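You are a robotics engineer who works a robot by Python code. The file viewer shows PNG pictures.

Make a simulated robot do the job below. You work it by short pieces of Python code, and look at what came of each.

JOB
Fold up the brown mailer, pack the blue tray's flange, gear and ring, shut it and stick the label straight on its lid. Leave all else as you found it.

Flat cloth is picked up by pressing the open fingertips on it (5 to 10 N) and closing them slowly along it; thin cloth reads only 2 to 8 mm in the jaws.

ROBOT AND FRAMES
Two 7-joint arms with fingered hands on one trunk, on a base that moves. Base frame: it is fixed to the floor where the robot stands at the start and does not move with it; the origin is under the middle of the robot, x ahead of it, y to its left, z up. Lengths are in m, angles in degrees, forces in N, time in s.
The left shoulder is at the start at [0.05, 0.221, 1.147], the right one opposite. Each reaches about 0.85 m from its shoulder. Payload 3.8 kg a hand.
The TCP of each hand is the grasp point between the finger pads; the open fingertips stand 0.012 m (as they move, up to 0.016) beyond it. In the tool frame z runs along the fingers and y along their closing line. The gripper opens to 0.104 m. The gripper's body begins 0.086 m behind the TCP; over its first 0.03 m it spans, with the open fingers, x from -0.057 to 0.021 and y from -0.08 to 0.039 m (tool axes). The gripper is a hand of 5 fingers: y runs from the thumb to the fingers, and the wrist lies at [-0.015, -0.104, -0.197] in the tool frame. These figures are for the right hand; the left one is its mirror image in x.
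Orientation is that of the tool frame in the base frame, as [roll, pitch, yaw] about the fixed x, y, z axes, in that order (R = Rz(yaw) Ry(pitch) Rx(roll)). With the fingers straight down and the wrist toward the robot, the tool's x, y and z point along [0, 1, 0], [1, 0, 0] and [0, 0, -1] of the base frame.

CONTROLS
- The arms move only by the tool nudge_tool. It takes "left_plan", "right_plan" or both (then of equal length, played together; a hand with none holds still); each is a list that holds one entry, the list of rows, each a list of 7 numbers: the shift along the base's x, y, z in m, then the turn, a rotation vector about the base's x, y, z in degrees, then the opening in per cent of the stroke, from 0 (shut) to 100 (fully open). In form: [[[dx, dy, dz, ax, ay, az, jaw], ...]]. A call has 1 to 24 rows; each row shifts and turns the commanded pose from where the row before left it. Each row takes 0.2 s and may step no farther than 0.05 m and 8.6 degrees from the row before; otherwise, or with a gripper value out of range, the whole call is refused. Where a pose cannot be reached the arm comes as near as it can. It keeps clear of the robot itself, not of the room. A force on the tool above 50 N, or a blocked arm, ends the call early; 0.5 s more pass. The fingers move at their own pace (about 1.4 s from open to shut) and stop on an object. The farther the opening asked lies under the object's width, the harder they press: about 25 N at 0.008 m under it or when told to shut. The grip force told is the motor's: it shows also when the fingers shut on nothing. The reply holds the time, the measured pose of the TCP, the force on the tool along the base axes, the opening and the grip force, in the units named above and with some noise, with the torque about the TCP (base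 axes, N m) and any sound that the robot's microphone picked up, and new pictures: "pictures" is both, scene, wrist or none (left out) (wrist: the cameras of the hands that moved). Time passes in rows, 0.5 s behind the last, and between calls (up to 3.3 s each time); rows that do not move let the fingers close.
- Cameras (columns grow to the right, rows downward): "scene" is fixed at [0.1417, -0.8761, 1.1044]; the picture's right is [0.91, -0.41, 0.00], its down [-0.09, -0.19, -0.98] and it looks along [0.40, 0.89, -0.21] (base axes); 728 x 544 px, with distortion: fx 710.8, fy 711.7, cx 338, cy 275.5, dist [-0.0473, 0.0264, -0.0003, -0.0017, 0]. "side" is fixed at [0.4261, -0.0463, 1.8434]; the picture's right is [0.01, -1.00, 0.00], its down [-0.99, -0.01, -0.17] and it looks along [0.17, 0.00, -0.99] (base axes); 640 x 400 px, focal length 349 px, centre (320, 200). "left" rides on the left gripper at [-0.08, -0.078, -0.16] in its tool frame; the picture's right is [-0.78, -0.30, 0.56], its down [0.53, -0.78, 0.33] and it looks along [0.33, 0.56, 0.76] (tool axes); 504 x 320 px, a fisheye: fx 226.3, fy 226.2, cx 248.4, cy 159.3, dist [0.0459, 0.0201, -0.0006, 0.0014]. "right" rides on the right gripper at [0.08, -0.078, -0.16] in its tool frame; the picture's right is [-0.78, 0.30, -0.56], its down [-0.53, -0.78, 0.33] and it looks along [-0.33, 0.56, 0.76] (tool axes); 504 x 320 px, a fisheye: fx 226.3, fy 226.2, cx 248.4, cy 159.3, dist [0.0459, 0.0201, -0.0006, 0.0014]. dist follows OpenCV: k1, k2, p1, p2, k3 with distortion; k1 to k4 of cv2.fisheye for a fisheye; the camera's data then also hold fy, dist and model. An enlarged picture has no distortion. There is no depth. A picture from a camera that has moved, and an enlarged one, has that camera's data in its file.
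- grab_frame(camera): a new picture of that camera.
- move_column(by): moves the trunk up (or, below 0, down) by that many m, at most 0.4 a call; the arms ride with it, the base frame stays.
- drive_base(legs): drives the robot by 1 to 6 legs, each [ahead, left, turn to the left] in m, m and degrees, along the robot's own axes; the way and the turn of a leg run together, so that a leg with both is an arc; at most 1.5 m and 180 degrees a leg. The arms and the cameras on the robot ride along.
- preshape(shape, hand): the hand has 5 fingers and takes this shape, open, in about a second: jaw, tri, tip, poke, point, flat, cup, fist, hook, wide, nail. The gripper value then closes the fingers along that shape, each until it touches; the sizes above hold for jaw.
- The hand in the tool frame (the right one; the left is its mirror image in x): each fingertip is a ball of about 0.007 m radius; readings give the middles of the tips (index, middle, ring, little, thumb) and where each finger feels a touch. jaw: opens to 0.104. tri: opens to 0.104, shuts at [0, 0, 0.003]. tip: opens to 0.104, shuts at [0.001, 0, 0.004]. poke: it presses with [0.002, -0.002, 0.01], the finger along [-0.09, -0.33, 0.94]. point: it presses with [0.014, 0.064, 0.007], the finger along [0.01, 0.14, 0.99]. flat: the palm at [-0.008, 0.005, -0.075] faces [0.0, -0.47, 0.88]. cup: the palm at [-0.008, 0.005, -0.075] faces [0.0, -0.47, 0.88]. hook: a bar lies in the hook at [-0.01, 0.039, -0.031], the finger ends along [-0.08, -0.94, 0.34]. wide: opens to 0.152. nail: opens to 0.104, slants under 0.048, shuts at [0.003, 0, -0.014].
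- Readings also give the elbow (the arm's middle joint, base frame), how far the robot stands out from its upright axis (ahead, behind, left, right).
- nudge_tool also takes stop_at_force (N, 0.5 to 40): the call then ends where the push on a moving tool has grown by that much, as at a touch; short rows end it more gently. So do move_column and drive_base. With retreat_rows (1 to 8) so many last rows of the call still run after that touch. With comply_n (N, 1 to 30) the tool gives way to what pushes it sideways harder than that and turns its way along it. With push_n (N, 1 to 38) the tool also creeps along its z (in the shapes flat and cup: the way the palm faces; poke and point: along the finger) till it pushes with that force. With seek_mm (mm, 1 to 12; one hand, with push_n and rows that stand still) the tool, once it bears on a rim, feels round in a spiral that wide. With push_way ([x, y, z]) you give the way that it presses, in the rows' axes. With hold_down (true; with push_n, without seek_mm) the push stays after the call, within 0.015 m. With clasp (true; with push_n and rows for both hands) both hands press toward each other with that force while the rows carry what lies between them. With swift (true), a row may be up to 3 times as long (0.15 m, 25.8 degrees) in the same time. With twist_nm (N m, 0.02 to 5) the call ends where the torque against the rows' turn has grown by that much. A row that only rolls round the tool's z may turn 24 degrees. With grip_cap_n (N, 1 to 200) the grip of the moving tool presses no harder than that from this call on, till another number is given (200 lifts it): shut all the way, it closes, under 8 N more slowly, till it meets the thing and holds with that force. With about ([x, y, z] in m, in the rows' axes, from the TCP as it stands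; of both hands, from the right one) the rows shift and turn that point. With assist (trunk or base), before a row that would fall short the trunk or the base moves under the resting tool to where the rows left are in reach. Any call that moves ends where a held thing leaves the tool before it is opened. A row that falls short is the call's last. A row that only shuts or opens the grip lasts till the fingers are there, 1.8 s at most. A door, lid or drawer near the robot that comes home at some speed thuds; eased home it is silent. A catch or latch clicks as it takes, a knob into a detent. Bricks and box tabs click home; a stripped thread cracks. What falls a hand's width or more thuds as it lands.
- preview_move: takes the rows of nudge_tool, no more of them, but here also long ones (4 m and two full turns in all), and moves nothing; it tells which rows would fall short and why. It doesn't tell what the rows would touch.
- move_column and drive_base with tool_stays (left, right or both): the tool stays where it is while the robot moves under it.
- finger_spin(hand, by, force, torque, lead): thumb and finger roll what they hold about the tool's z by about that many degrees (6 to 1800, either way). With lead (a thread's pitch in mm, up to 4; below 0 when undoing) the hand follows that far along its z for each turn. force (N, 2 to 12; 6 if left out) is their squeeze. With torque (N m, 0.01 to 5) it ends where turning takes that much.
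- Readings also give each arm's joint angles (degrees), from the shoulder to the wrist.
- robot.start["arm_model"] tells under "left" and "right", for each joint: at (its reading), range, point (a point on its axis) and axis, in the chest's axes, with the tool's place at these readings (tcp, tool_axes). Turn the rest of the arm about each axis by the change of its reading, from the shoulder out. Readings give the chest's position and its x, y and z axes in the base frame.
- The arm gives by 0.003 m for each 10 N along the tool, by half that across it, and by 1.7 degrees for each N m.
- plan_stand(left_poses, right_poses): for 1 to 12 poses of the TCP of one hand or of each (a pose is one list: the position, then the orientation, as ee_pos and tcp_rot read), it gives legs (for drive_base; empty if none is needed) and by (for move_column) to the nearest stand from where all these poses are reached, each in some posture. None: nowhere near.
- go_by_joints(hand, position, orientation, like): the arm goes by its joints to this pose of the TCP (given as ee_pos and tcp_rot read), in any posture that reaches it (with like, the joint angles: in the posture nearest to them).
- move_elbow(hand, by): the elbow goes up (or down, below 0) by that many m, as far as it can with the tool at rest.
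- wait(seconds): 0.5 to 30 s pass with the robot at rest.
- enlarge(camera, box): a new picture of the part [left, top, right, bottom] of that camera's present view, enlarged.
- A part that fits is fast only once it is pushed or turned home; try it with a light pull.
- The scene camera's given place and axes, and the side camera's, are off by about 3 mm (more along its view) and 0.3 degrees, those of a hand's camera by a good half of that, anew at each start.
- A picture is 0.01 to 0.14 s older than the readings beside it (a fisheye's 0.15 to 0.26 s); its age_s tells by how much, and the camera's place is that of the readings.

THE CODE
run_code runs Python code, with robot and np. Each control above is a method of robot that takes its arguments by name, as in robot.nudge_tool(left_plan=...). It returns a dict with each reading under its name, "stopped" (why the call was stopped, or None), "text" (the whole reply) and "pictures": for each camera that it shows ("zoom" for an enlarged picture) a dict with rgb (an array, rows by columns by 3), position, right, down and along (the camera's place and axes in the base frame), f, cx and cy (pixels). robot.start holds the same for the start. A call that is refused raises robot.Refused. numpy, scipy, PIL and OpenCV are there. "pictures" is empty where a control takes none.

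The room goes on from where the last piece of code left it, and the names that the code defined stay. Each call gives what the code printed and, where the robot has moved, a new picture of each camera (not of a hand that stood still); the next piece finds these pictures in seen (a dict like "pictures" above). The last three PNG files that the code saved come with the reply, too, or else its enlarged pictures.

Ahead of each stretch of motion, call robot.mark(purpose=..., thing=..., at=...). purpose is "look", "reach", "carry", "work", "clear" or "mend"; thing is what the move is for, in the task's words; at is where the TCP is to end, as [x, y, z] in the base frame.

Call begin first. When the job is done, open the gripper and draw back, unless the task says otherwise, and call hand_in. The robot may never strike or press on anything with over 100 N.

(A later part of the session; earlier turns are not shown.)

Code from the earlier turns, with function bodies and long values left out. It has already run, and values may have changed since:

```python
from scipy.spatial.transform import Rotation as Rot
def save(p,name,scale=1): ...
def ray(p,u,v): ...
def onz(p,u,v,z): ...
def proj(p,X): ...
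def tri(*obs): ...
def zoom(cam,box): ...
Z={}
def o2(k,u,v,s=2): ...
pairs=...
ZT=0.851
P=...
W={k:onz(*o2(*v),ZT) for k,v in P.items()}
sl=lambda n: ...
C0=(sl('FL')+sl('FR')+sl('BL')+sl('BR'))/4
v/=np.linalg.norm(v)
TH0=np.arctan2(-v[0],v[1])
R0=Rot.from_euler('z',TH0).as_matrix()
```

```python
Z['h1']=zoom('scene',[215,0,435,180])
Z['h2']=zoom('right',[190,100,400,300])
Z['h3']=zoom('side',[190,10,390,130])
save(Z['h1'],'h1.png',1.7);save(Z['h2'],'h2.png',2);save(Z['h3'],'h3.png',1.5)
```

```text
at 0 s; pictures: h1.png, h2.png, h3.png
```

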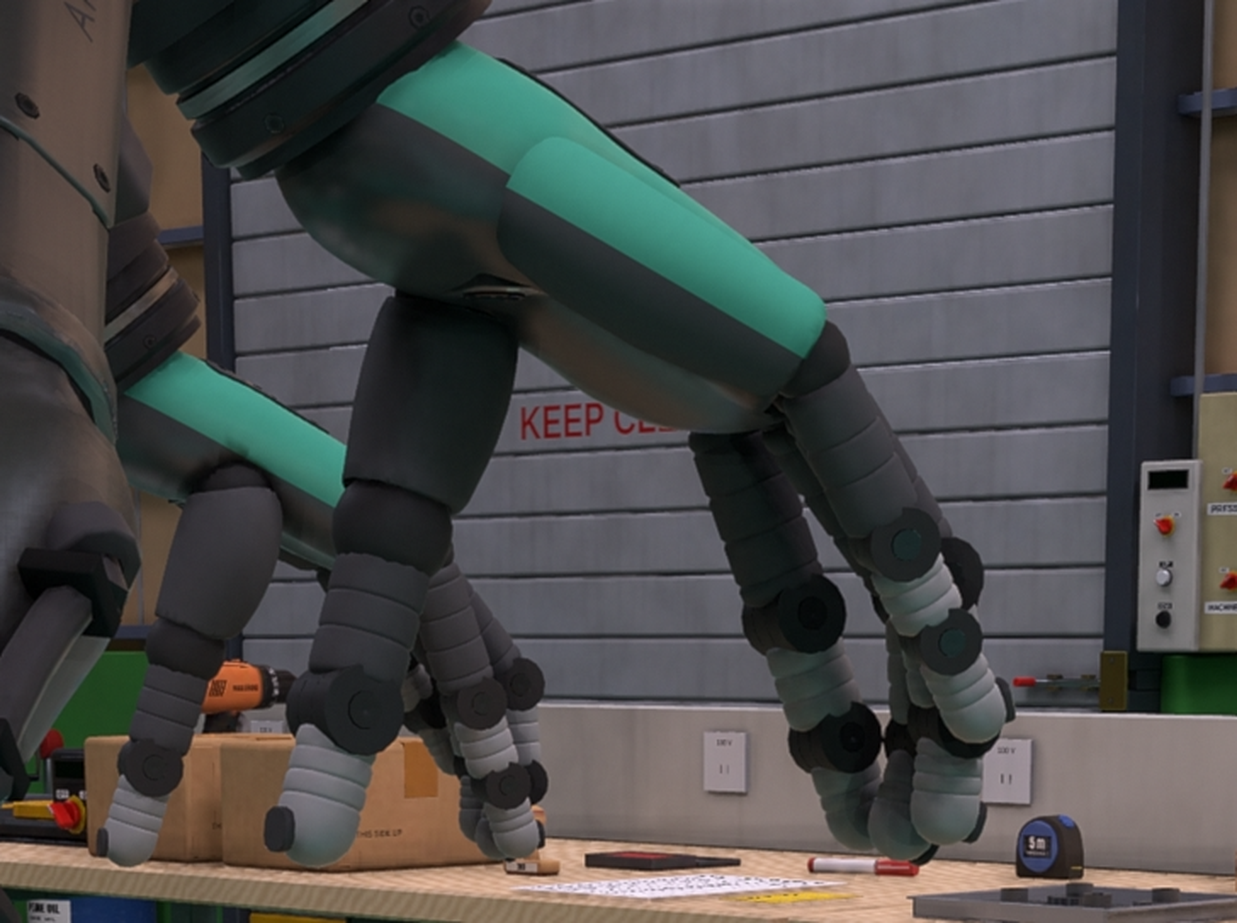

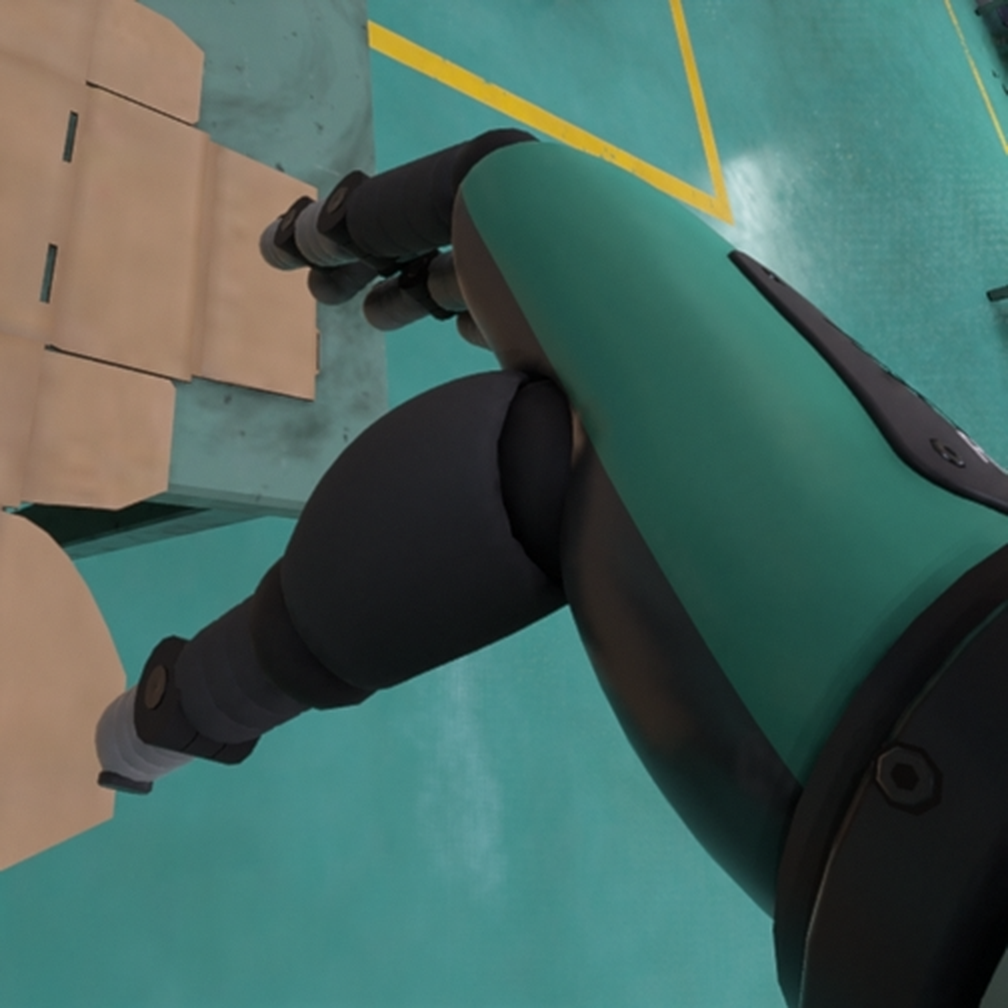

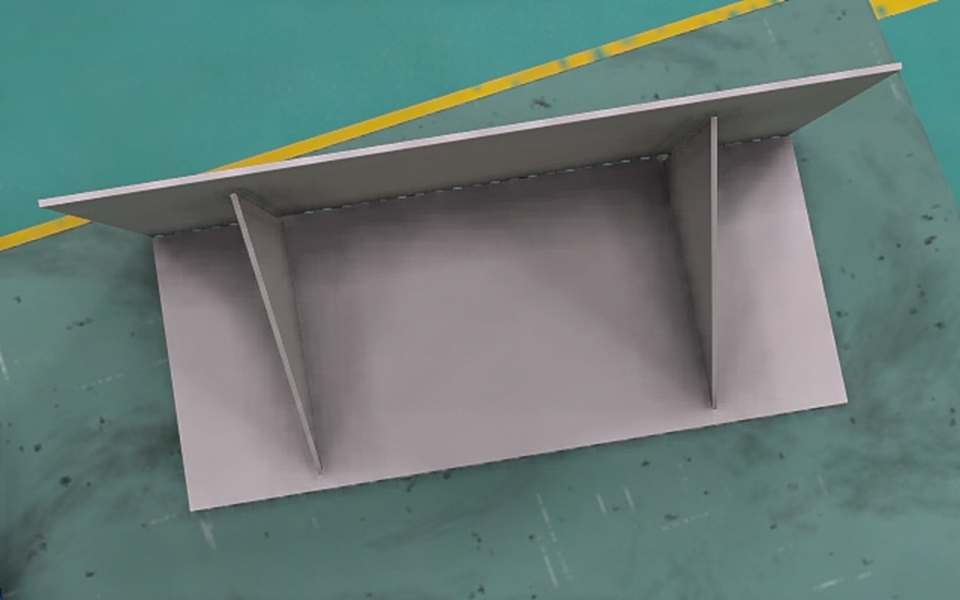

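```python
AM=robot.start['arm_model']
def chestT(r):
    T=np.eye(4);T[:3,:3]=np.array(r['chest axes']).T;T[:3,3]=r['chest position'];return T
def fk(hand,q,T):
    m=AM[hand];Rm=np.eye(3);t=np.zeros(3);pts=[];axs=[]
    for i in range(7):
        p=Rm@np.array(m['point'][i])+t;a=Rm@np.array(m['axis'][i]);a/=np.linalg.norm(a)
        pts.append(T[:3,:3]@p+T[:3,3]);axs.append(T[:3,:3]@a)
        Ri=Rot.from_rotvec(a*np.radians(q[i]-m['at'][i])).as_matrix()
        Rm=Ri@Rm;t=Ri@(t-p)+p
    pos=T[:3,:3]@(Rm@np.array(m['tcp'])+t)+T[:3,3]
    return pos,T[:3,:3]@Rm@np.array(m['tool_axes']).T,np.array(pts),np.array(axs)
r=robot.start
for h in ('left','right'):
    p,Rr,pts,axs=fk(h,r[h+'_joint angles'],chestT(r));print(p,r[h+'_ee_pos']);print(Rr);print(pts);print((pts-p)@Rr); print(axs@Rr)
def toB(X): return (np.atleast_2d(X)-np.array([C0[0],C0[1],0.848]))@R0*1000
S=robot.start['pictures']
print('knee',tri((S['scene'],20,395),(S['side'],330,340)), [onz(S['side'],330,336,z) for z in (.6,.7,.8)],[onz(S['side'],330,355,z) for z in (.8,.9,1.0)])
for u,v in [(45,400),(55,480),(10,60),(0,380)]:
    o,d=ray(S['scene'],u,v); print((u,v),[o+d*(y-o[1])/d[1] for y in (-0.12,-0.06)])
for n,(u,v) in dict(gear=(185,172),fl=(167,135),ring=(161,101),label=(152,275),st1=(229,113),st2=(366,91)).items():
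    X=onz(S['side'],u,v,0.86);print(n,X,toB(X))
print(toB([0,0,0]))
# hand profile in the tool frame
pr=np.array(r['right_ee_pos']);Rr=Rot.from_euler('xyz',r['right_tcp_rot'],degrees=True).as_matrix()
for n,(u,v,x) in dict(thumbtip=(315,828,0),thIP=(355,708,0),thMCP=(392,525,0),thCMC=(455,320,0),idxMCP=(735,430,.008),idxPIP=(805,613,.007),idxDIP=(845,740,.006),idxtip=(857,830,.006),knuckle=(825,310,-.04),palm=(690,428,-.02),back=(460,42,-.015),heel=(275,180,-.015),thnail=(278,845,0)).items():
    o,d=ray(*o2('h1',u,v,1.7)); o=Rr.T@(o-pr); d=Rr.T@d; print(n,(o+d*(x-o[0])/d[0])*1000)
```

```text
[0.4871 0.1415 1.0501] [0.4882, 0.1419, 1.0495]
[[-0.0009  1.0001 -0.0014]
 [ 1.      0.0009  0.0008]
 [ 0.0007 -0.0014 -1.0001]]
[[0.0508 0.152  1.1474]
 [0.0508 0.221  1.1474]
 [0.1107 0.2674 1.1032]
 [0.2718 0.3625 1.0161]
 [0.3268 0.3009 1.0872]
 [0.3829 0.1563 1.2475]
 [0.4159 0.1563 1.2035]]
[[ 0.011  -0.4364 -0.0967]
 [ 0.08   -0.4363 -0.0966]
 [ 0.1263 -0.3764 -0.0525]
 [ 0.2212 -0.215   0.0345]
 [ 0.1596 -0.1602 -0.0367]
 [ 0.015  -0.1045 -0.1973]
 [ 0.015  -0.0713 -0.1533]]
[[-1.     -0.0009 -0.0008]
 [ 0.      0.5923 -0.8058]
 [-0.5274 -0.6846 -0.5033]
 [-0.7305  0.063   0.68  ]
 [ 0.6481 -0.2498  0.7195]
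 [-0.6984 -0.5716  0.4307]
 [ 0.     -0.6019 -0.7987]]
[ 0.4204 -0.2276  1.073 ] [0.4211, -0.2278, 1.0719]
[[ 0.0001  1.      0.0005]
 [ 1.     -0.0001 -0.0001]
 [-0.0002  0.0005 -1.    ]]
[[ 0.0508 -0.1522  1.1474]
 [ 0.0508 -0.2212  1.1474]
 [ 0.0889 -0.2908  1.1103]
 [ 0.202  -0.4487  1.04  ]
 [ 0.2562 -0.3919  1.1156]
 [ 0.3159 -0.2426  1.2702]
 [ 0.3489 -0.2426  1.2262]]
[[ 0.0754 -0.3695 -0.0746]
 [ 0.0064 -0.3695 -0.0746]
 [-0.0632 -0.3315 -0.0374]
 [-0.2211 -0.2184  0.033 ]
 [-0.1643 -0.1642 -0.0427]
 [-0.015  -0.1044 -0.1972]
 [-0.015  -0.0714 -0.1533]]
[[-1.      0.0001  0.0001]
 [ 0.0001 -0.6988  0.7154]
 [-0.7944  0.4346  0.4245]
 [-0.5887 -0.378  -0.7146]
 [ 0.6693  0.2676 -0.6931]
 [-0.6859  0.5812 -0.438 ]
 [-0.      0.6018  0.7987]]
knee (array([ 0.163 , -0.0753,  0.806 ]), [0.039186276714025435, 0.03918627671402538]) [array([ 0.1716, -0.0832,  0.6   ]), array([ 0.1921, -0.0803,  0.7   ]), array([ 0.2126, -0.0773,  0.8   ])] [array([ 0.1617, -0.0777,  0.8   ]), array([ 0.187 , -0.0746,  0.9   ]), array([ 0.2123, -0.0716,  1.    ])]
(45, 400) [array([ 0.1491, -0.12  ,  0.8218]), array([ 0.1496, -0.06  ,  0.7994])]
(55, 480) [array([ 0.1511, -0.12  ,  0.73  ]), array([ 0.1519, -0.06  ,  0.7003])]
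(10, 60) [array([ 0.1455, -0.12  ,  1.1622]), array([ 0.1458, -0.06  ,  1.1668])]
(0, 380) [array([ 0.1087, -0.12  ,  0.8499]), array([ 0.1061, -0.06  ,  0.8297])]
gear [0.6716 0.3476 0.86  ] [[245.8275 374.6617  12.    ]]
fl [0.7831 0.4093 0.86  ] [[371.0479 398.6024  12.    ]]
ring [0.8897 0.4365 0.86  ] [[480.8242 391.2248  12.    ]]
label [0.3788 0.416  0.86  ] [[-11.05   530.8403  12.    ]]
st1 [0.854  0.2303 0.86  ] [[382.6899 206.3789  12.    ]]
st2 [ 0.9293 -0.1791  0.86  ] [[ 326.7207 -206.0648   12.    ]]
[[-500.5896  253.4929 -848.    ]]
thumbtip [  0.     -61.2623   4.3314]
thIP [  0.     -52.9473 -17.5598]
thMCP [  0.     -45.0479 -50.732 ]
thCMC [  0.     -32.073  -87.5833]
idxMCP [  8.      28.747  -69.6511]
idxPIP [  7.      43.6684 -34.979 ]
idxDIP [  6.      52.2732 -10.2163]
idxtip [ 6.     55.164   7.6247]
knuckle [-40.      24.1016 -88.264 ]
palm [-20.       6.4136 -68.2291]
back [ -15.      -36.1667 -133.7357]
heel [ -15.      -71.1064 -108.7452]
thnail [  0.     -68.549    7.2914]
at 0 s; pictures: none, as the robot has not moved
```

```python
Z['k1']=zoom('scene',[0,280,260,544])
Z['k2']=zoom('side',[240,300,400,400])
ZTAB=0.848
O=np.array([C0[0],C0[1],ZTAB])
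def B(u,v,w): return O+R0@np.array([u,v,w])/1000
RD=np.array([[0,1,0],[1,0,0],[0,0,-1.]])
def ori(yaw=0,pitch=0,roll=0):
    # yaw about the vertical (box frame), pitch about tool x, roll about tool y
    return R0@Rot.from_euler('z',yaw,degrees=True).as_matrix()@RD@Rot.from_euler('x',pitch,degrees=True).as_matrix()@Rot.from_euler('y',roll,degrees=True).as_matrix()
def rpy(Rm): return Rot.from_matrix(Rm).as_euler('xyz',degrees=True).tolist()
def pose(p,Rm): return list(map(float,p))+rpy(Rm)
res=robot.plan_stand(right_poses=[pose(B(140,-50,0),ori(0,8)),pose(B(0,-280,0),ori(90)),pose(B(0,-100,60),ori(90))],left_poses=[pose(B(0,60,0),ori(-45)),pose(B(0,280,0),ori(-90)),pose(B(0,100,60),ori(-90))])
print(res['text'])
print(ori(0,8))
```

```text
legs: [[0.075, -0.075, 0.0], [0.0, 0.0, 30.0]]
by: 0.0
[[-0.3114  0.941  -0.1323]
 [ 0.9503  0.3084 -0.0433]
 [ 0.     -0.1392 -0.9903]]
at 0 s; pictures: scene, side, 017_zoom.png, 018_zoom.png
```

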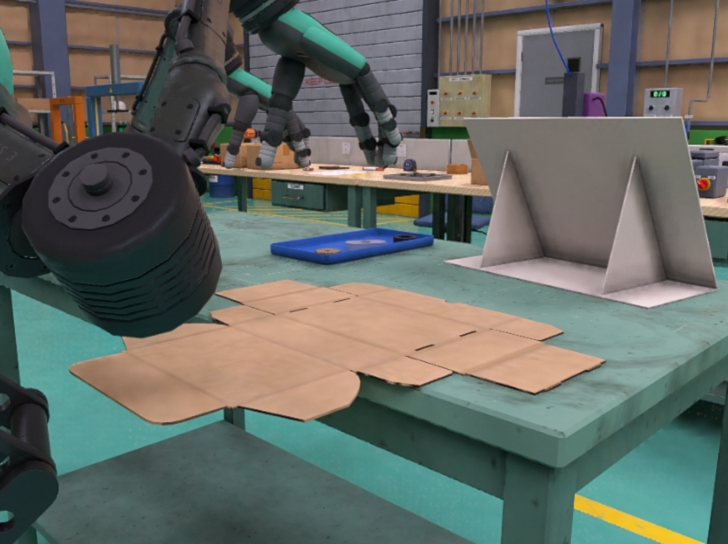

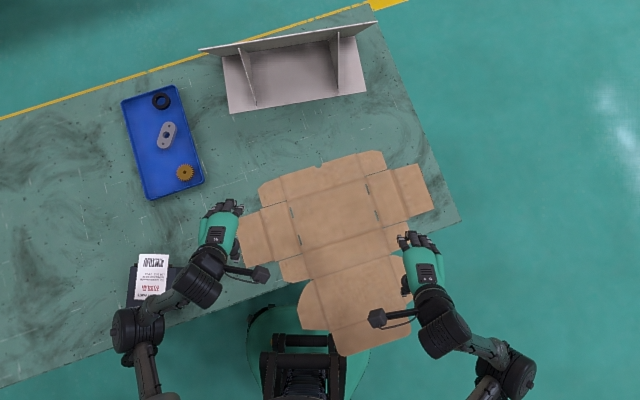

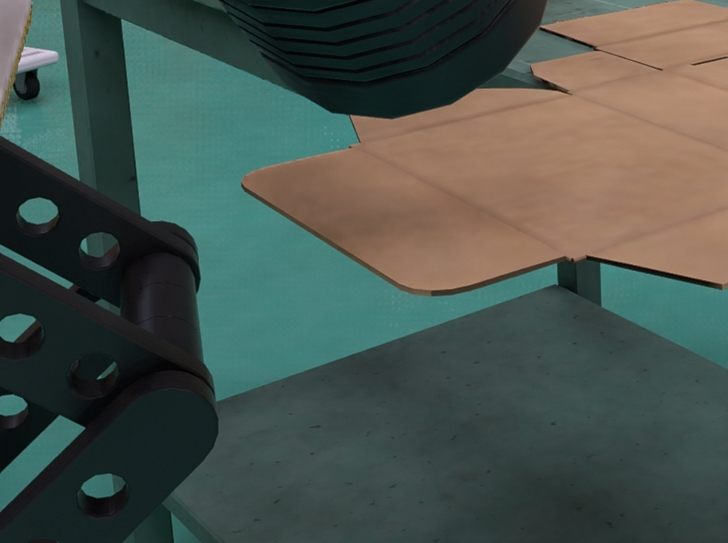

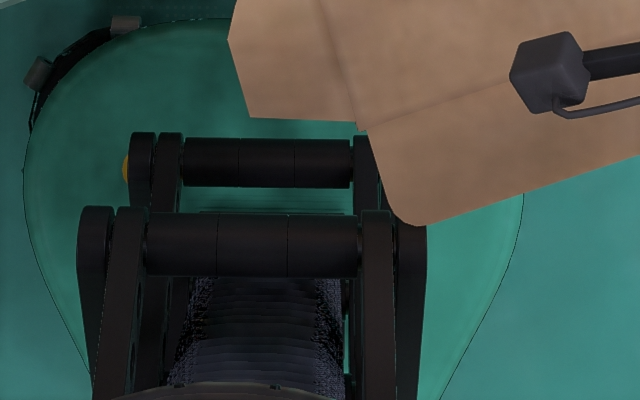

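```python
print(tri((Z['k1'],180,415),(Z['k2'],420,243)))
def _rv(a,t):
    K=np.array([[0,-a[2],a[1]],[a[2],0,-a[0]],[-a[1],a[0],0]]);return np.eye(3)+np.sin(t)*K+(1-np.cos(t))*K@K
_AM={h:dict(P=np.array(AM[h]['point']),A=np.array(AM[h]['axis'])/np.linalg.norm(AM[h]['axis'],axis=1)[:,None],at=np.array(AM[h]['at']),rg=np.array(AM[h]['range']),tcp=np.array(AM[h]['tcp']),ax=Rot.from_matrix(np.array(AM[h]['tool_axes']).T).as_matrix()) for h in AM}
def fk(hand,q,T):
    m=_AM[hand];Rm=T[:3,:3].copy();t=T[:3,3].copy();pts=[];axs=[]
    for i in range(7):
        p=Rm@m['P'][i]+t;a=Rm@m['A'][i];pts.append(p);axs.append(a)
        Ri=_rv(a,np.radians(q[i]-m['at'][i]));Rm=Ri@Rm;t=Ri@(t-p)+p
    return Rm@m['tcp']+t,Rm@m['ax'],np.array(pts),np.array(axs)
def ik(hand,p,Rm,T,q0,it=80):
    q=np.array(q0,float);rg=_AM[hand]['rg']
    for k in range(it):
        pp,RR,pts,axs=fk(hand,q,T)
        e=np.r_[p-pp,0.2*Rot.from_matrix(Rm@RR.T).as_rotvec()]
        if np.linalg.norm(e)<2e-4:break
        J=np.vstack([np.cross(axs,pp-pts).T,0.2*axs.T]);free=np.ones(7)
        for _ in range(3):
            Jf=J*free;dq=np.degrees(Jf.T@np.linalg.solve(Jf@Jf.T+1e-4*np.eye(6),e))
            bad=((q<=rg[:,0]+1e-6)&(dq<0))|((q>=rg[:,1]-1e-6)&(dq>0))
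            if not bad.any():break
            free[bad]=0
        dq*=min(1,15/max(abs(dq).max(),1e-9));q=np.clip(q+dq,rg[:,0],rg[:,1])
    return q,np.linalg.norm(e[:3]),np.degrees(np.linalg.norm(e[3:])/0.2),pts
def standT(u,v,dz,hd=0):
    T=np.eye(4);Rh=R0@Rot.from_euler('z',hd,degrees=True).as_matrix();T0=chestT(robot.start)
    T[:3,:3]=Rh@T0[:3,:3];b=B(u,v,0);b[2]=0;T[:3,3]=b+Rh@(T0[:3,3]+[0,0,dz]);return T
tests={'scoopF0':(B(135,-50,0),ori(0,-8)),'scoopF30':(B(135,-60,0),ori(30,-8)),'side90':(B(0,-260,0),ori(90)),'side90t':(B(0,-260,20),ori(90,30)),'in90':(B(0,-90,20),ori(90)),'in120':(B(0,-60,20),ori(120)),'in45':(B(0,-60,0),ori(45)),'top':(B(0,-110,90),ori(90)),'side-90':(B(0,-260,0),ori(-90)),'side0':(B(0,-200,0),ori(0)),'lidtop':(B(80,-50,150),ori(0)),'lidtop45':(B(80,-50,150),ori(45,-20))}
for dz in (0,0.1,0.2):
    T=standT(-530,0,dz);print('dz',dz)
    for n,(p,Rm) in tests.items():
        q,e,ea,pts=ik('right',p,Rm,T,r['right_joint angles']);print(n,np.round(q),round(e*1000),round(ea),'elbow',toB(pts[3]).round())
```

```text
(array([ 0.1328, -0.1249,  0.7338]), [0.0034880780216278127, 0.003488078021627797])
dz 0
scoopF0 [ 60.  16. -53.  77.  16. -69.  47.] 0 0 elbow [[-243. -278.  135.]]
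scoopF30 [ 58.  21. -46.  75.  42. -57.   5.] 0 0 elbow [[-251. -305.  135.]]
side90 [ 49.  41. -27.  76.  85. -94. -74.] 0 0 elbow [[-308. -401.  143.]]
side90t [  61.   39.  -44.   85.   65. -102.  -59.] 0 0 elbow [[-276. -390.  172.]]
in90 [ 55.  28. -39.  84.  79. -87. -54.] 0 0 elbow [[-268. -342.  136.]]
in120 [  66.   17.  -45.   65.   84. -100.  -82.] 0 0 elbow [[-227. -286.  165.]]
in45 [ 47.  32. -44. 103.  50. -71.   1.] 0 0 elbow [[-299. -358.  113.]]
top [ 61.  30. -35.  86.  82. -94. -50.] 0 0 elbow [[-256. -351.  159.]]
side-90 [  81.   40.  -84.   90.   52. -113.  136.] 0 0 elbow [[-247. -387.  231.]]
side0 [ 36.  44. -34. 114.  29. -80.  41.] 0 0 elbow [[-355. -413.  115.]]
lidtop [ 74.  18. -50.  89.  33. -95.  46.] 0 0 elbow [[-212. -291.  199.]]
lidtop45 [ 58.  29. -35.  97.  58. -64.  -4.] 0 0 elbow [[-263. -349.  147.]]
dz 0.1
scoopF0 [ 53.  12. -54.  66.   9. -56.  50.] 0 0 elbow [[-261. -259.  207.]]
scoopF30 [ 53.  17. -49.  63.  42. -43.   1.] 0 0 elbow [[-263. -287.  212.]]
side90 [ 45.  37. -30.  66.  82. -85. -85.] 0 0 elbow [[-313. -384.  220.]]
side90t [ 54.  37. -47.  78.  60. -90. -63.] 0 0 elbow [[-289. -378.  241.]]
in90 [ 49.  26. -42.  75.  77. -77. -64.] 0 0 elbow [[-284. -332.  211.]]
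in120 [ 61.  14. -49.  54.  81. -92. -93.] 0 0 elbow [[-237. -271.  240.]]
in45 [ 41.  30. -48.  93.  45. -58.  -3.] 0 0 elbow [[-321. -350.  188.]]
top [ 52.  30. -38.  82.  79. -85. -59.] 0 0 elbow [[-279. -350.  228.]]
side-90 [  52.   30.  -56.   81.   20. -112.  123.] 0 0 elbow [[-284. -344.  218.]]
side0 [ 28.  41. -37. 105.  21. -66.  41.] 0 0 elbow [[-378. -398.  188.]]
lidtop [ 63.  19. -52.  89.  26. -86.  48.] 0 0 elbow [[-238. -297.  251.]]
lidtop45 [ 49.  31. -39.  94.  56. -52.  -9.] 0 0 elbow [[-292. -354.  217.]]
dz 0.2
scoopF0 [ 51.   3. -54.  42.   1. -39.  54.] 0 0 elbow [[-266. -213.  298.]]
scoopF30 [ 54.   8. -54.  38.  53. -26. -14.] 0 0 elbow [[-256. -240.  309.]]
side90 [  47.   28.  -34.   44.   81.  -77. -100.] 0 0 elbow [[-295. -345.  308.]]
side90t [ 50.  31. -50.  64.  56. -78. -69.] 0 0 elbow [[-291. -350.  315.]]
in90 [ 47.  20. -46.  59.  77. -68. -77.] 0 0 elbow [[-286. -304.  294.]]
in120 [  62.    3.  -51.   25.   79.  -82. -111.] 0 0 elbow [[-231. -214.  343.]]
in45 [ 38.  26. -52.  78.  45. -44. -10.] 0 0 elbow [[-327. -327.  271.]]
top [ 47.  27. -42.  72.  77. -76. -69.] 0 0 elbow [[-291. -335.  305.]]
side-90 [ 40.  16. -41.  64.  -1. -99. 116.] 0 0 elbow [[-310. -284.  268.]]
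side0 [ 24.  34. -40.  90.  13. -52.  42.] 0 0 elbow [[-387. -370.  264.]]
lidtop [ 54.  18. -54.  83.  18. -74.  49.] 0 0 elbow [[-263. -290.  313.]]
lidtop45 [ 44.  30. -46.  85.  59. -38. -16.] 0 0 elbow [[-307. -350.  299.]]
at 0 s; pictures: none, as the robot has not moved
```

```python
LAST=robot.start
def show(r,extra=()):
    global LAST
    LAST=r
    print('t',r['time'],'stopped:',r['stopped'])
    for h in ('left','right'):
        Rm=Rot.from_euler('xyz',r[h+'_tcp_rot'],degrees=True).as_matrix()
        print(' ',h,'B',toB(r[h+'_ee_pos'])[0].round(1),'F',(R0.T@np.array(r[h+'_contact_force'])).round(1),'w',r[h+'_grip_width'],'g',r[h+'_grasp_force'],r[h+'_shape'],'q',np.round(r[h+'_joint angles']))
        tips=np.array(r[h+'_fingertips'])@Rm.T+r[h+'_ee_pos']
        print('     idx',toB(tips[0])[0].round(1),'thumb',toB(tips[4])[0].round(1))
    known=set(robot.start.keys())
    for k in r:
        if k not in known: print('  *',k,r[k])
robot.mark(purpose='reach',thing='brown mailer',at=B(135,-50,20).tolist())
r=robot.preshape(shape='nail',hand='right');print(r['text'])
r=robot.preshape(shape='point',hand='left');show(r);print(r['left_fingertips'],r['right_fingertips'])
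Z['n1']=zoom('scene',[215,0,435,180]);save(Z['n1'],'n1.png',1.7)
Z['n2']=zoom('left',[100,100,330,320]);save(Z['n2'],'n2.png',1.5)
```

```text
time: 0.9
left_ee_pos: [0.4881, 0.1419, 1.0496]
left_tcp_rot: [-180.0, 0.0, 90.1]
left_contact_force: [0.6, 0.0, 0.6]
left_wrist_torque: [0.0, -0.01, -0.03]
left_grip_width: 0.1037
left_grasp_force: 0.0
left_shape: jaw
left_fingertips: [[-0.0056, 0.0574, 0.0027], [0.0112, 0.0591, 0.0031], [0.0282, 0.06, -0.0004], [0.0429, 0.0573, -0.0188], [-0.0002, -0.0586, 0.0016]]
left_joint angles: [61.7, 31.9, -30.7, 122.2, 39.9, -115.1, 45.7]
left_elbow: [0.2711, 0.3617, 1.0164]
right_ee_pos: [0.421, -0.2278, 1.0719]
right_tcp_rot: [-180.0, 0.0, 90.0]
right_contact_force: [-0.7, -0.4, -0.5]
right_wrist_torque: [0.01, -0.01, -0.01]
right_grip_width: 0.1032
right_grasp_force: 0.2
right_shape: nail
right_fingertips: [[-0.0005, 0.0572, 0.0029], [-0.008, -0.0037, -0.0415], [-0.0247, -0.008, -0.0512], [-0.0366, -0.0092, -0.056], [0.0003, -0.0599, 0.0021]]
right_joint angles: [53.8, 52.6, -14.4, 135.2, 60.2, -113.1, 46.7]
right_elbow: [0.2026, -0.451, 1.0375]
trunk travel left (down, up): [-0.225, 0.231]
robot x, y, heading: [0.0002, -0.0043, -0.2]
stands out: [0.563, 0.324, 0.436, 0.528]
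chest position: [0.0115, -0.0001, 1.1528]
chest axes: [[0.99, 0.0, -0.141], [0.0, 1.0, 0.0], [0.141, 0.0, 0.99]]
t 2.5 stopped: None
  left B [  7.3 236.4 201.5] F [-0.6 -0.2 -0.1] w 0.0 g 0.1 point q [  62.   32.  -31.  122.   40. -115.   46.]
     idx [ 61.4 204.4 199.4] thumb [ 32.6 209.  227.2]
  right B [-171.5  -94.1  223.9] F [0.2 0.  0.1] w 0.1041 g 0.1 nail q [  54.   53.  -14.  135.   60. -113.   47.]
     idx [-116.4 -112.3  222.3] thumb [-228.1  -75.5  222.4]
[[-0.0137, 0.0613, 0.0021], [0.0088, -0.0069, -0.0549], [0.025, -0.01, -0.0593], [0.0378, -0.0105, -0.0616], [-0.0182, 0.0325, -0.0257]] [[-0.0002, 0.058, 0.0016], [-0.009, -0.0043, -0.0471], [-0.0248, -0.0076, -0.0548], [-0.0375, -0.0082, -0.0624], [0.0, -0.0596, 0.0015]]
at 2 s; pictures: scene, left, side, n1.png, n2.png
```

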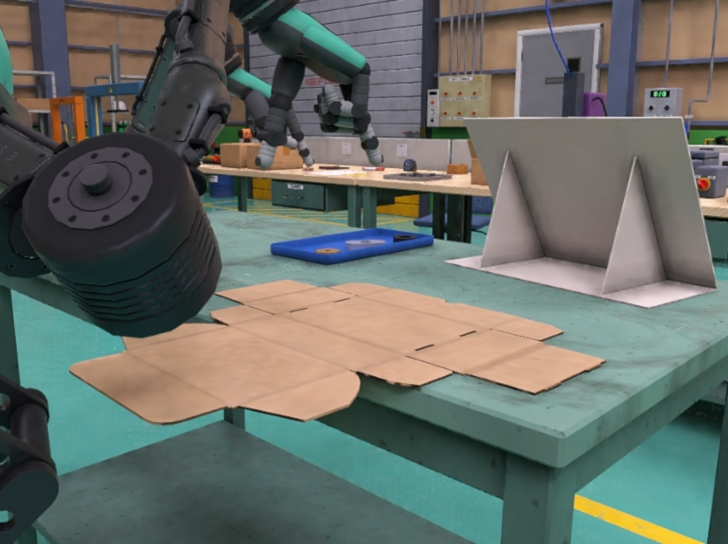

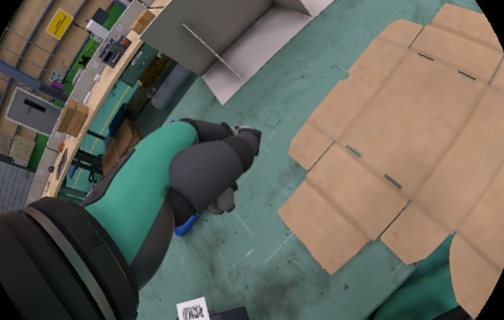

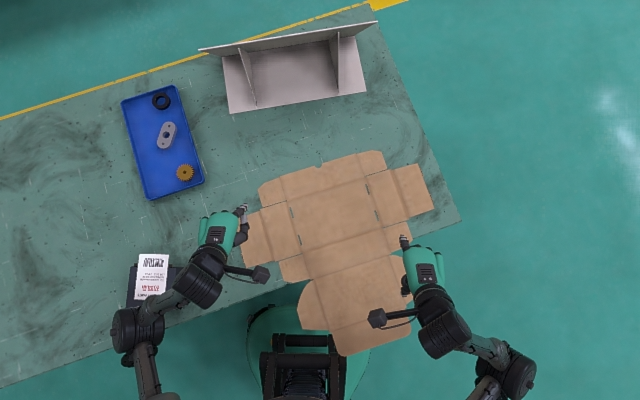

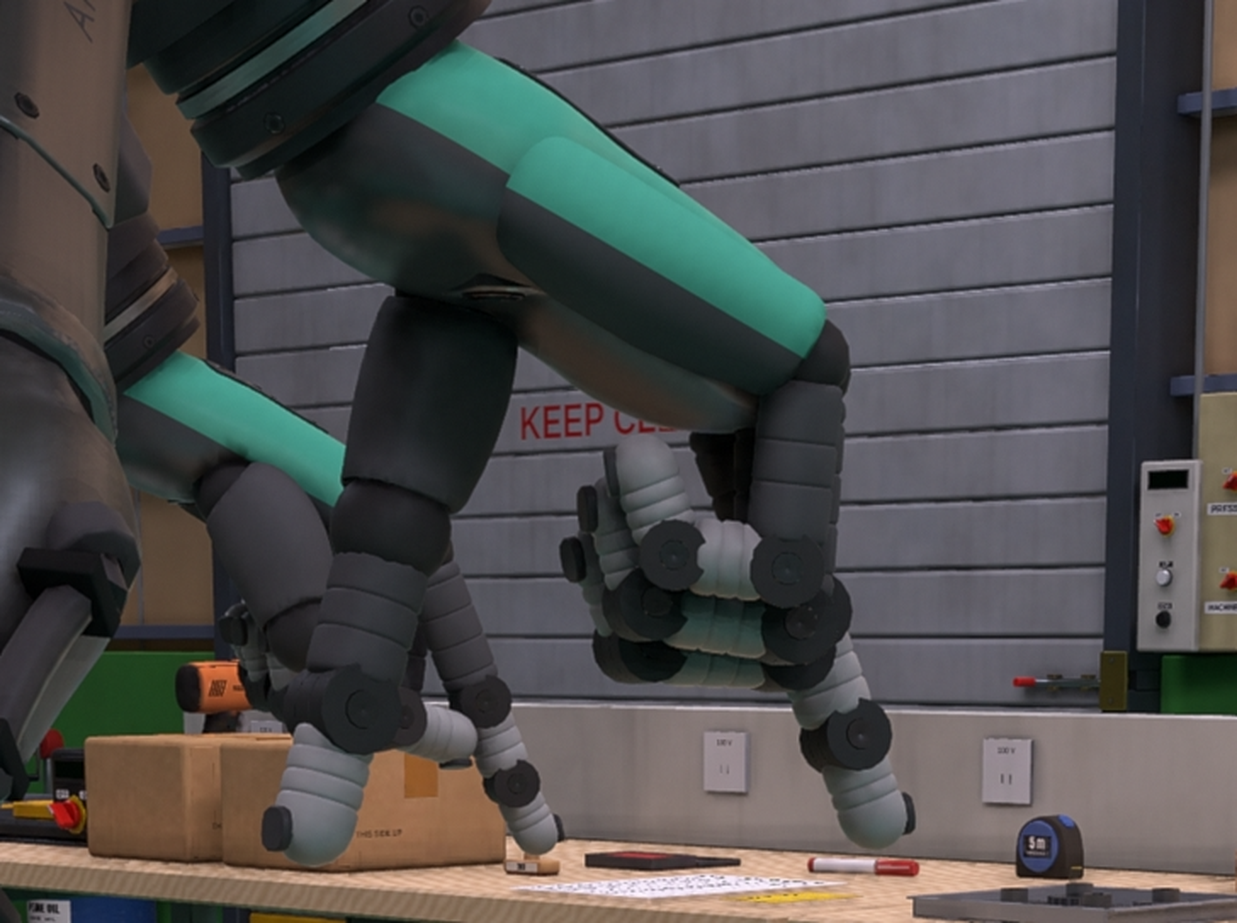

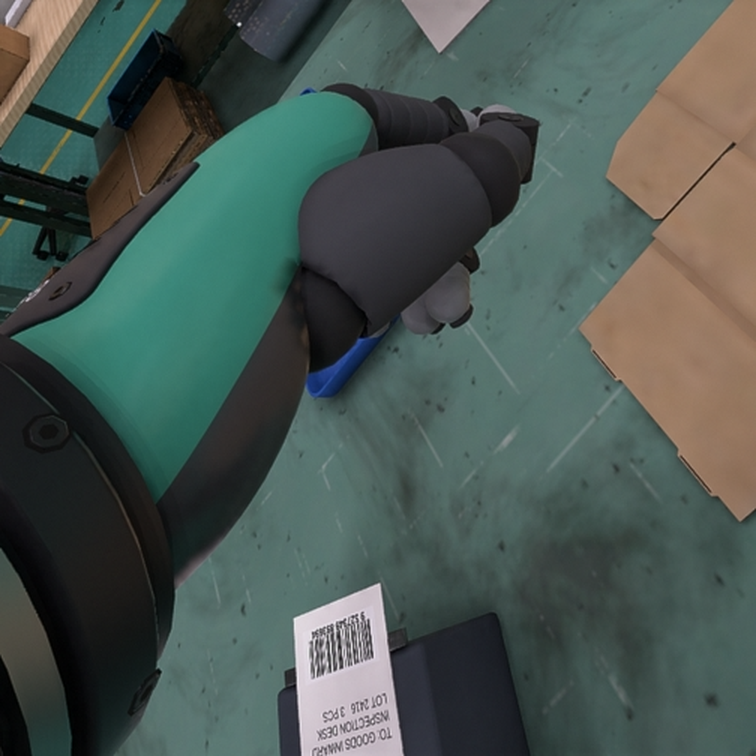

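```python
JAW={'left':100,'right':100}
def cur(h,r=None):
    r=r or LAST
    return np.array(r[h+'_ee_pos']),Rot.from_euler('xyz',r[h+'_tcp_rot'],degrees=True).as_matrix()
def seg(a,b,n):
    (p0,Ra,j0),(p1,Rb,j1)=a,b
    rv=Rot.from_matrix(Rb@Ra.T).as_rotvec()
    return [(p0+(p1-p0)*k/n,Rot.from_rotvec(rv*k/n).as_matrix()@Ra,j0+(j1-j0)*k/n) for k in range(1,n+1)]
def need(a,b,ds,da):
    return max(1,int(np.ceil(max(np.linalg.norm(b[0]-a[0])/ds,np.degrees(Rot.from_matrix(b[1]@a[1].T).magnitude())/da)-1e-6)))
def path(h,wps,ds=0.035,da=7.5,start=None):
    a=start or (*cur(h),JAW[h]);out=[]
    for w in wps:
        n=w[3] if len(w)>3 else need(a,w,ds,da)
        out+=seg(a,w[:3],n);a=w[:3]
    return out
def rows(h,ps,start=None):
    p,Rm=(start or cur(h))[:2];out=[]
    for (p1,R1,j) in ps:
        out.append([*map(float,p1-p),*map(float,np.degrees(Rot.from_matrix(R1@Rm.T).as_rotvec())),float(np.clip(j,0,100))]);p,Rm=p1,R1
    return out
def play(left=None,right=None,preview=False,quiet=False,starts={},**kw):
    pl={h:rows(h,ps,starts.get(h)) for h,ps in (('left',left),('right',right)) if ps}
    n=max(len(v) for v in pl.values())
    for h in pl:
        while len(pl[h])<n: pl[h].append([0,0,0,0,0,0,pl[h][-1][6]])
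    if preview:
        if n>24:
            k=int(np.ceil(n/24));pl={h:rows(h,(lambda ps:(ps+[ps[-1]]*(n-len(ps)))[::-1][::k][::-1])(ps),starts.get(h)) for h,ps in (('left',left),('right',right)) if ps}
        res=robot.preview_move(**{h+'_plan':[v] for h,v in pl.items()});print('PREVIEW',res['text']);return res
    for i in range(0,n,24):
        r=robot.nudge_tool(**{h+'_plan':[v[i:i+24]] for h,v in pl.items()},**kw)
        for h in pl: JAW[h]=pl[h][min(i+23,n-1)][6]
        global LAST
        LAST=r
        if r['stopped']: break
    if not quiet: show(r)
    return r
def tipsB(h,r=None):
    r=r or LAST;p,Rm=cur(h,r);return toB(np.array(r[h+'_fingertips'])@Rm.T+p)
p,Rm=cur('right')
r=play(right=path('right',[(p+[0.09,0.04,-0.04],Rm,42,5)]))
print(r['right_fingertips'])
c=proj(S['scene'],cur('right')[0])[0]
Z['n3']=zoom('scene',[c[0]-70,c[1]-85,c[0]+70,c[1]+20]);save(Z['n3'],'n3.png',1.7)
Z['n4']=zoom('right',[190,130,290,230]);save(Z['n4'],'n4.png',1.7)
```

```text
t 4.0 stopped: None
  left B [  6.7 235.5 200.6] F [-0.8  0.2  0.6] w 0.0 g 0.1 point q [  62.   32.  -31.  122.   40. -115.   46.]
     idx [ 58.9 205.2 196.4] thumb [ 30.8 209.2 226.3]
  right B [-74.9 -83.6 183.7] F [ 0.6 -0.6 -0.4] w 0.0494 g 1.9 nail q [  66.   48.  -38.  119.   51. -100.   47.]
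     idx [-46.3 -91.5 196.6] thumb [-103.8  -72.7  197.6]
  * right joints allow a turn about the tool's z of [140.0, -200.0]
[[0.0015, 0.0296, -0.013], [-0.009, -0.0043, -0.0471], [-0.0248, -0.0076, -0.0548], [-0.0375, -0.0082, -0.0624], [0.0013, -0.0309, -0.0138]]
at 4 s; pictures: scene, right, side, n3.png, n4.png
```

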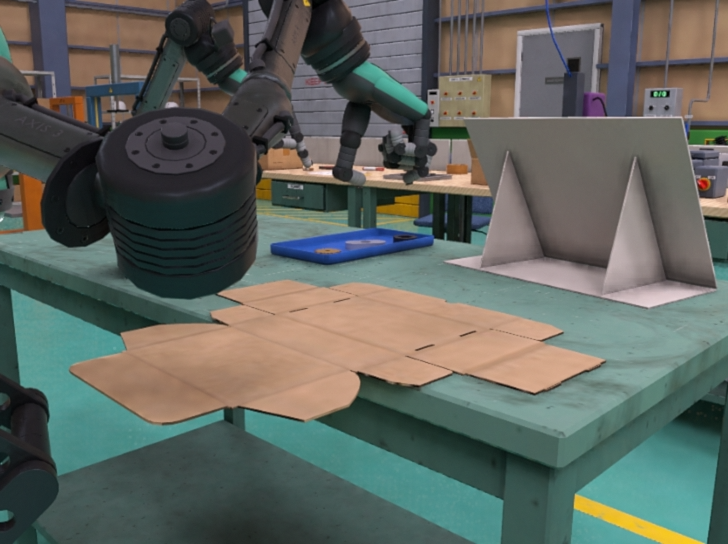

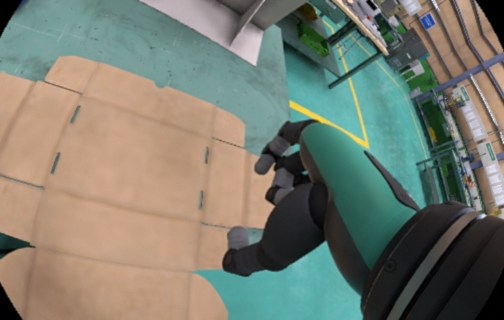

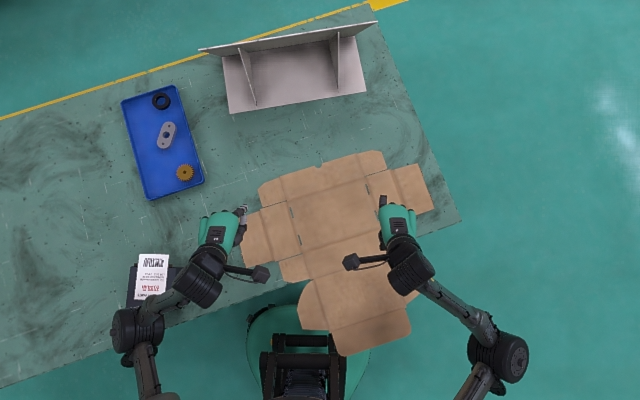

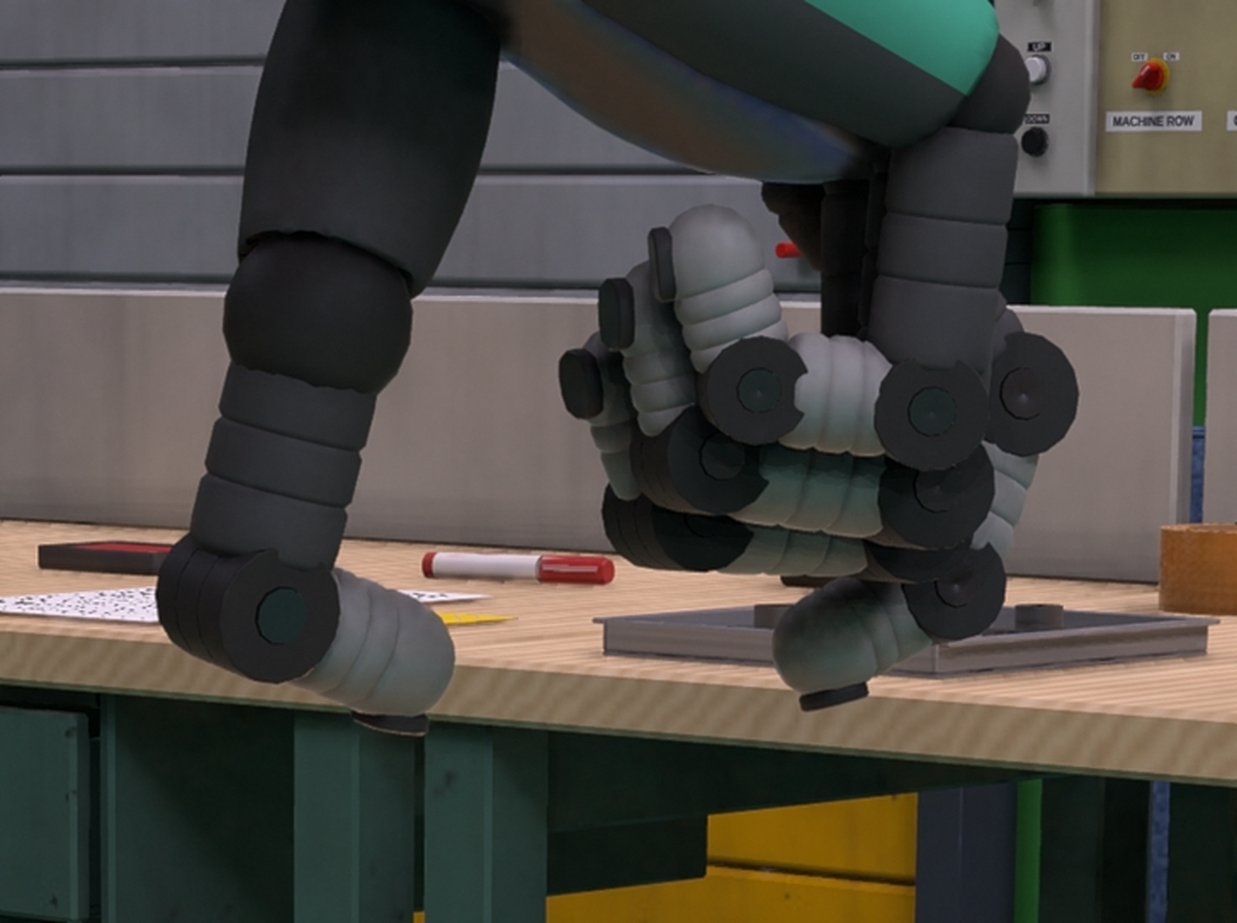

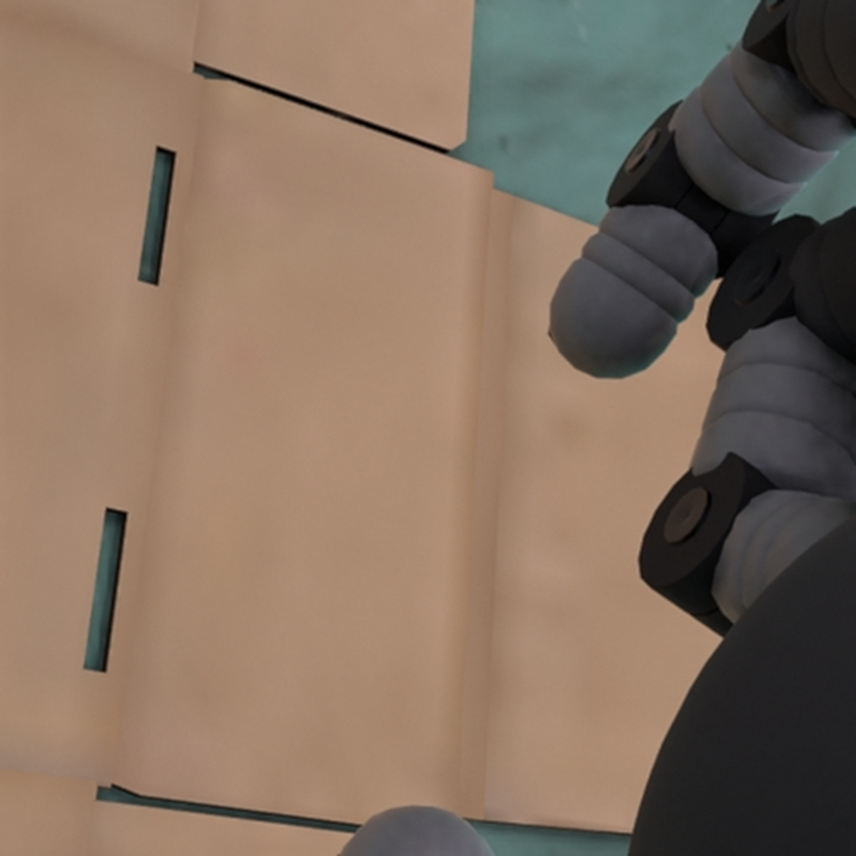

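```python
def leg_to(u,v,hd=0):
    x,y,h=LAST['robot x, y, heading'];h=np.radians(h);tg=B(u,v,0)[:2];th=TH0+np.radians(hd)-h
    d=Rot.from_euler('z',-h).as_matrix()[:2,:2]@(tg-[x,y])
    if abs(th)<1e-4: return [float(d[0]),float(d[1]),0.0]
    V=np.array([[np.sin(th),-(1-np.cos(th))],[1-np.cos(th),np.sin(th)]])/th
    a=np.linalg.solve(V,d);return [float(a[0]),float(a[1]),float(np.degrees(th))]
robot.mark(purpose='reach',thing='brown mailer',at=B(120,-50,150).tolist())
r=robot.move_column(by=0.07);show(r);print(r['chest position'],r['chest axes'])
lg=leg_to(-530,0);print(lg)
r=robot.drive_base(legs=[lg]);show(r);print(r['robot x, y, heading'],toB([*r['robot x, y, heading'][:2],0]))
```

```text
t 5.4 stopped: None
  left B [  6.5 235.6 269.2] F [-0.9  0.3 -0.2] w 0.0 g 0.0 point q [  55.   27.  -28.  118.   34. -115.   40.]
     idx [ 58.5 205.1 264.8] thumb [ 30.5 209.1 294.8]
  right B [-74.7 -83.  253.1] F [0.3 0.1 0.4] w 0.044 g 0.1 nail q [  56.   39.  -30.  115.   43. -104.   40.]
     idx [-46.9 -91.6 267.4] thumb [-102.3  -72.4  268.5]
[-0.0096, -0.0002, 1.2234] [[0.9975, 0.0, -0.07], [0.0, 1.0, 0.0], [0.07, 0.0, 0.9975]]
[0.011994503390734325, -0.2517506485063737, 18.34375330334498]
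t 7.8 stopped: None
  left B [-41.1 144.6 272.3] F [ 0.8 -0.7 -0.1] w 0.0 g 0.0 point q [  56.   27.  -28.  118.   34. -115.   40.]
     idx [ 18. 132. 268.] thumb [ -9.9 127.1 298. ]
  right B [ -17.6 -185.3  253.7] F [ 0.2  0.3 -0.6] w 0.044 g 0.1 nail q [  56.   39.  -30.  115.   43. -104.   40.]
     idx [  11.5 -184.8  267.9] thumb [ -47.1 -184.   269.2]
[0.0495, -0.2448, 18.3] [[-529.7821    5.4504 -848.    ]]
at 8 s; pictures: scene, right, left, side
```

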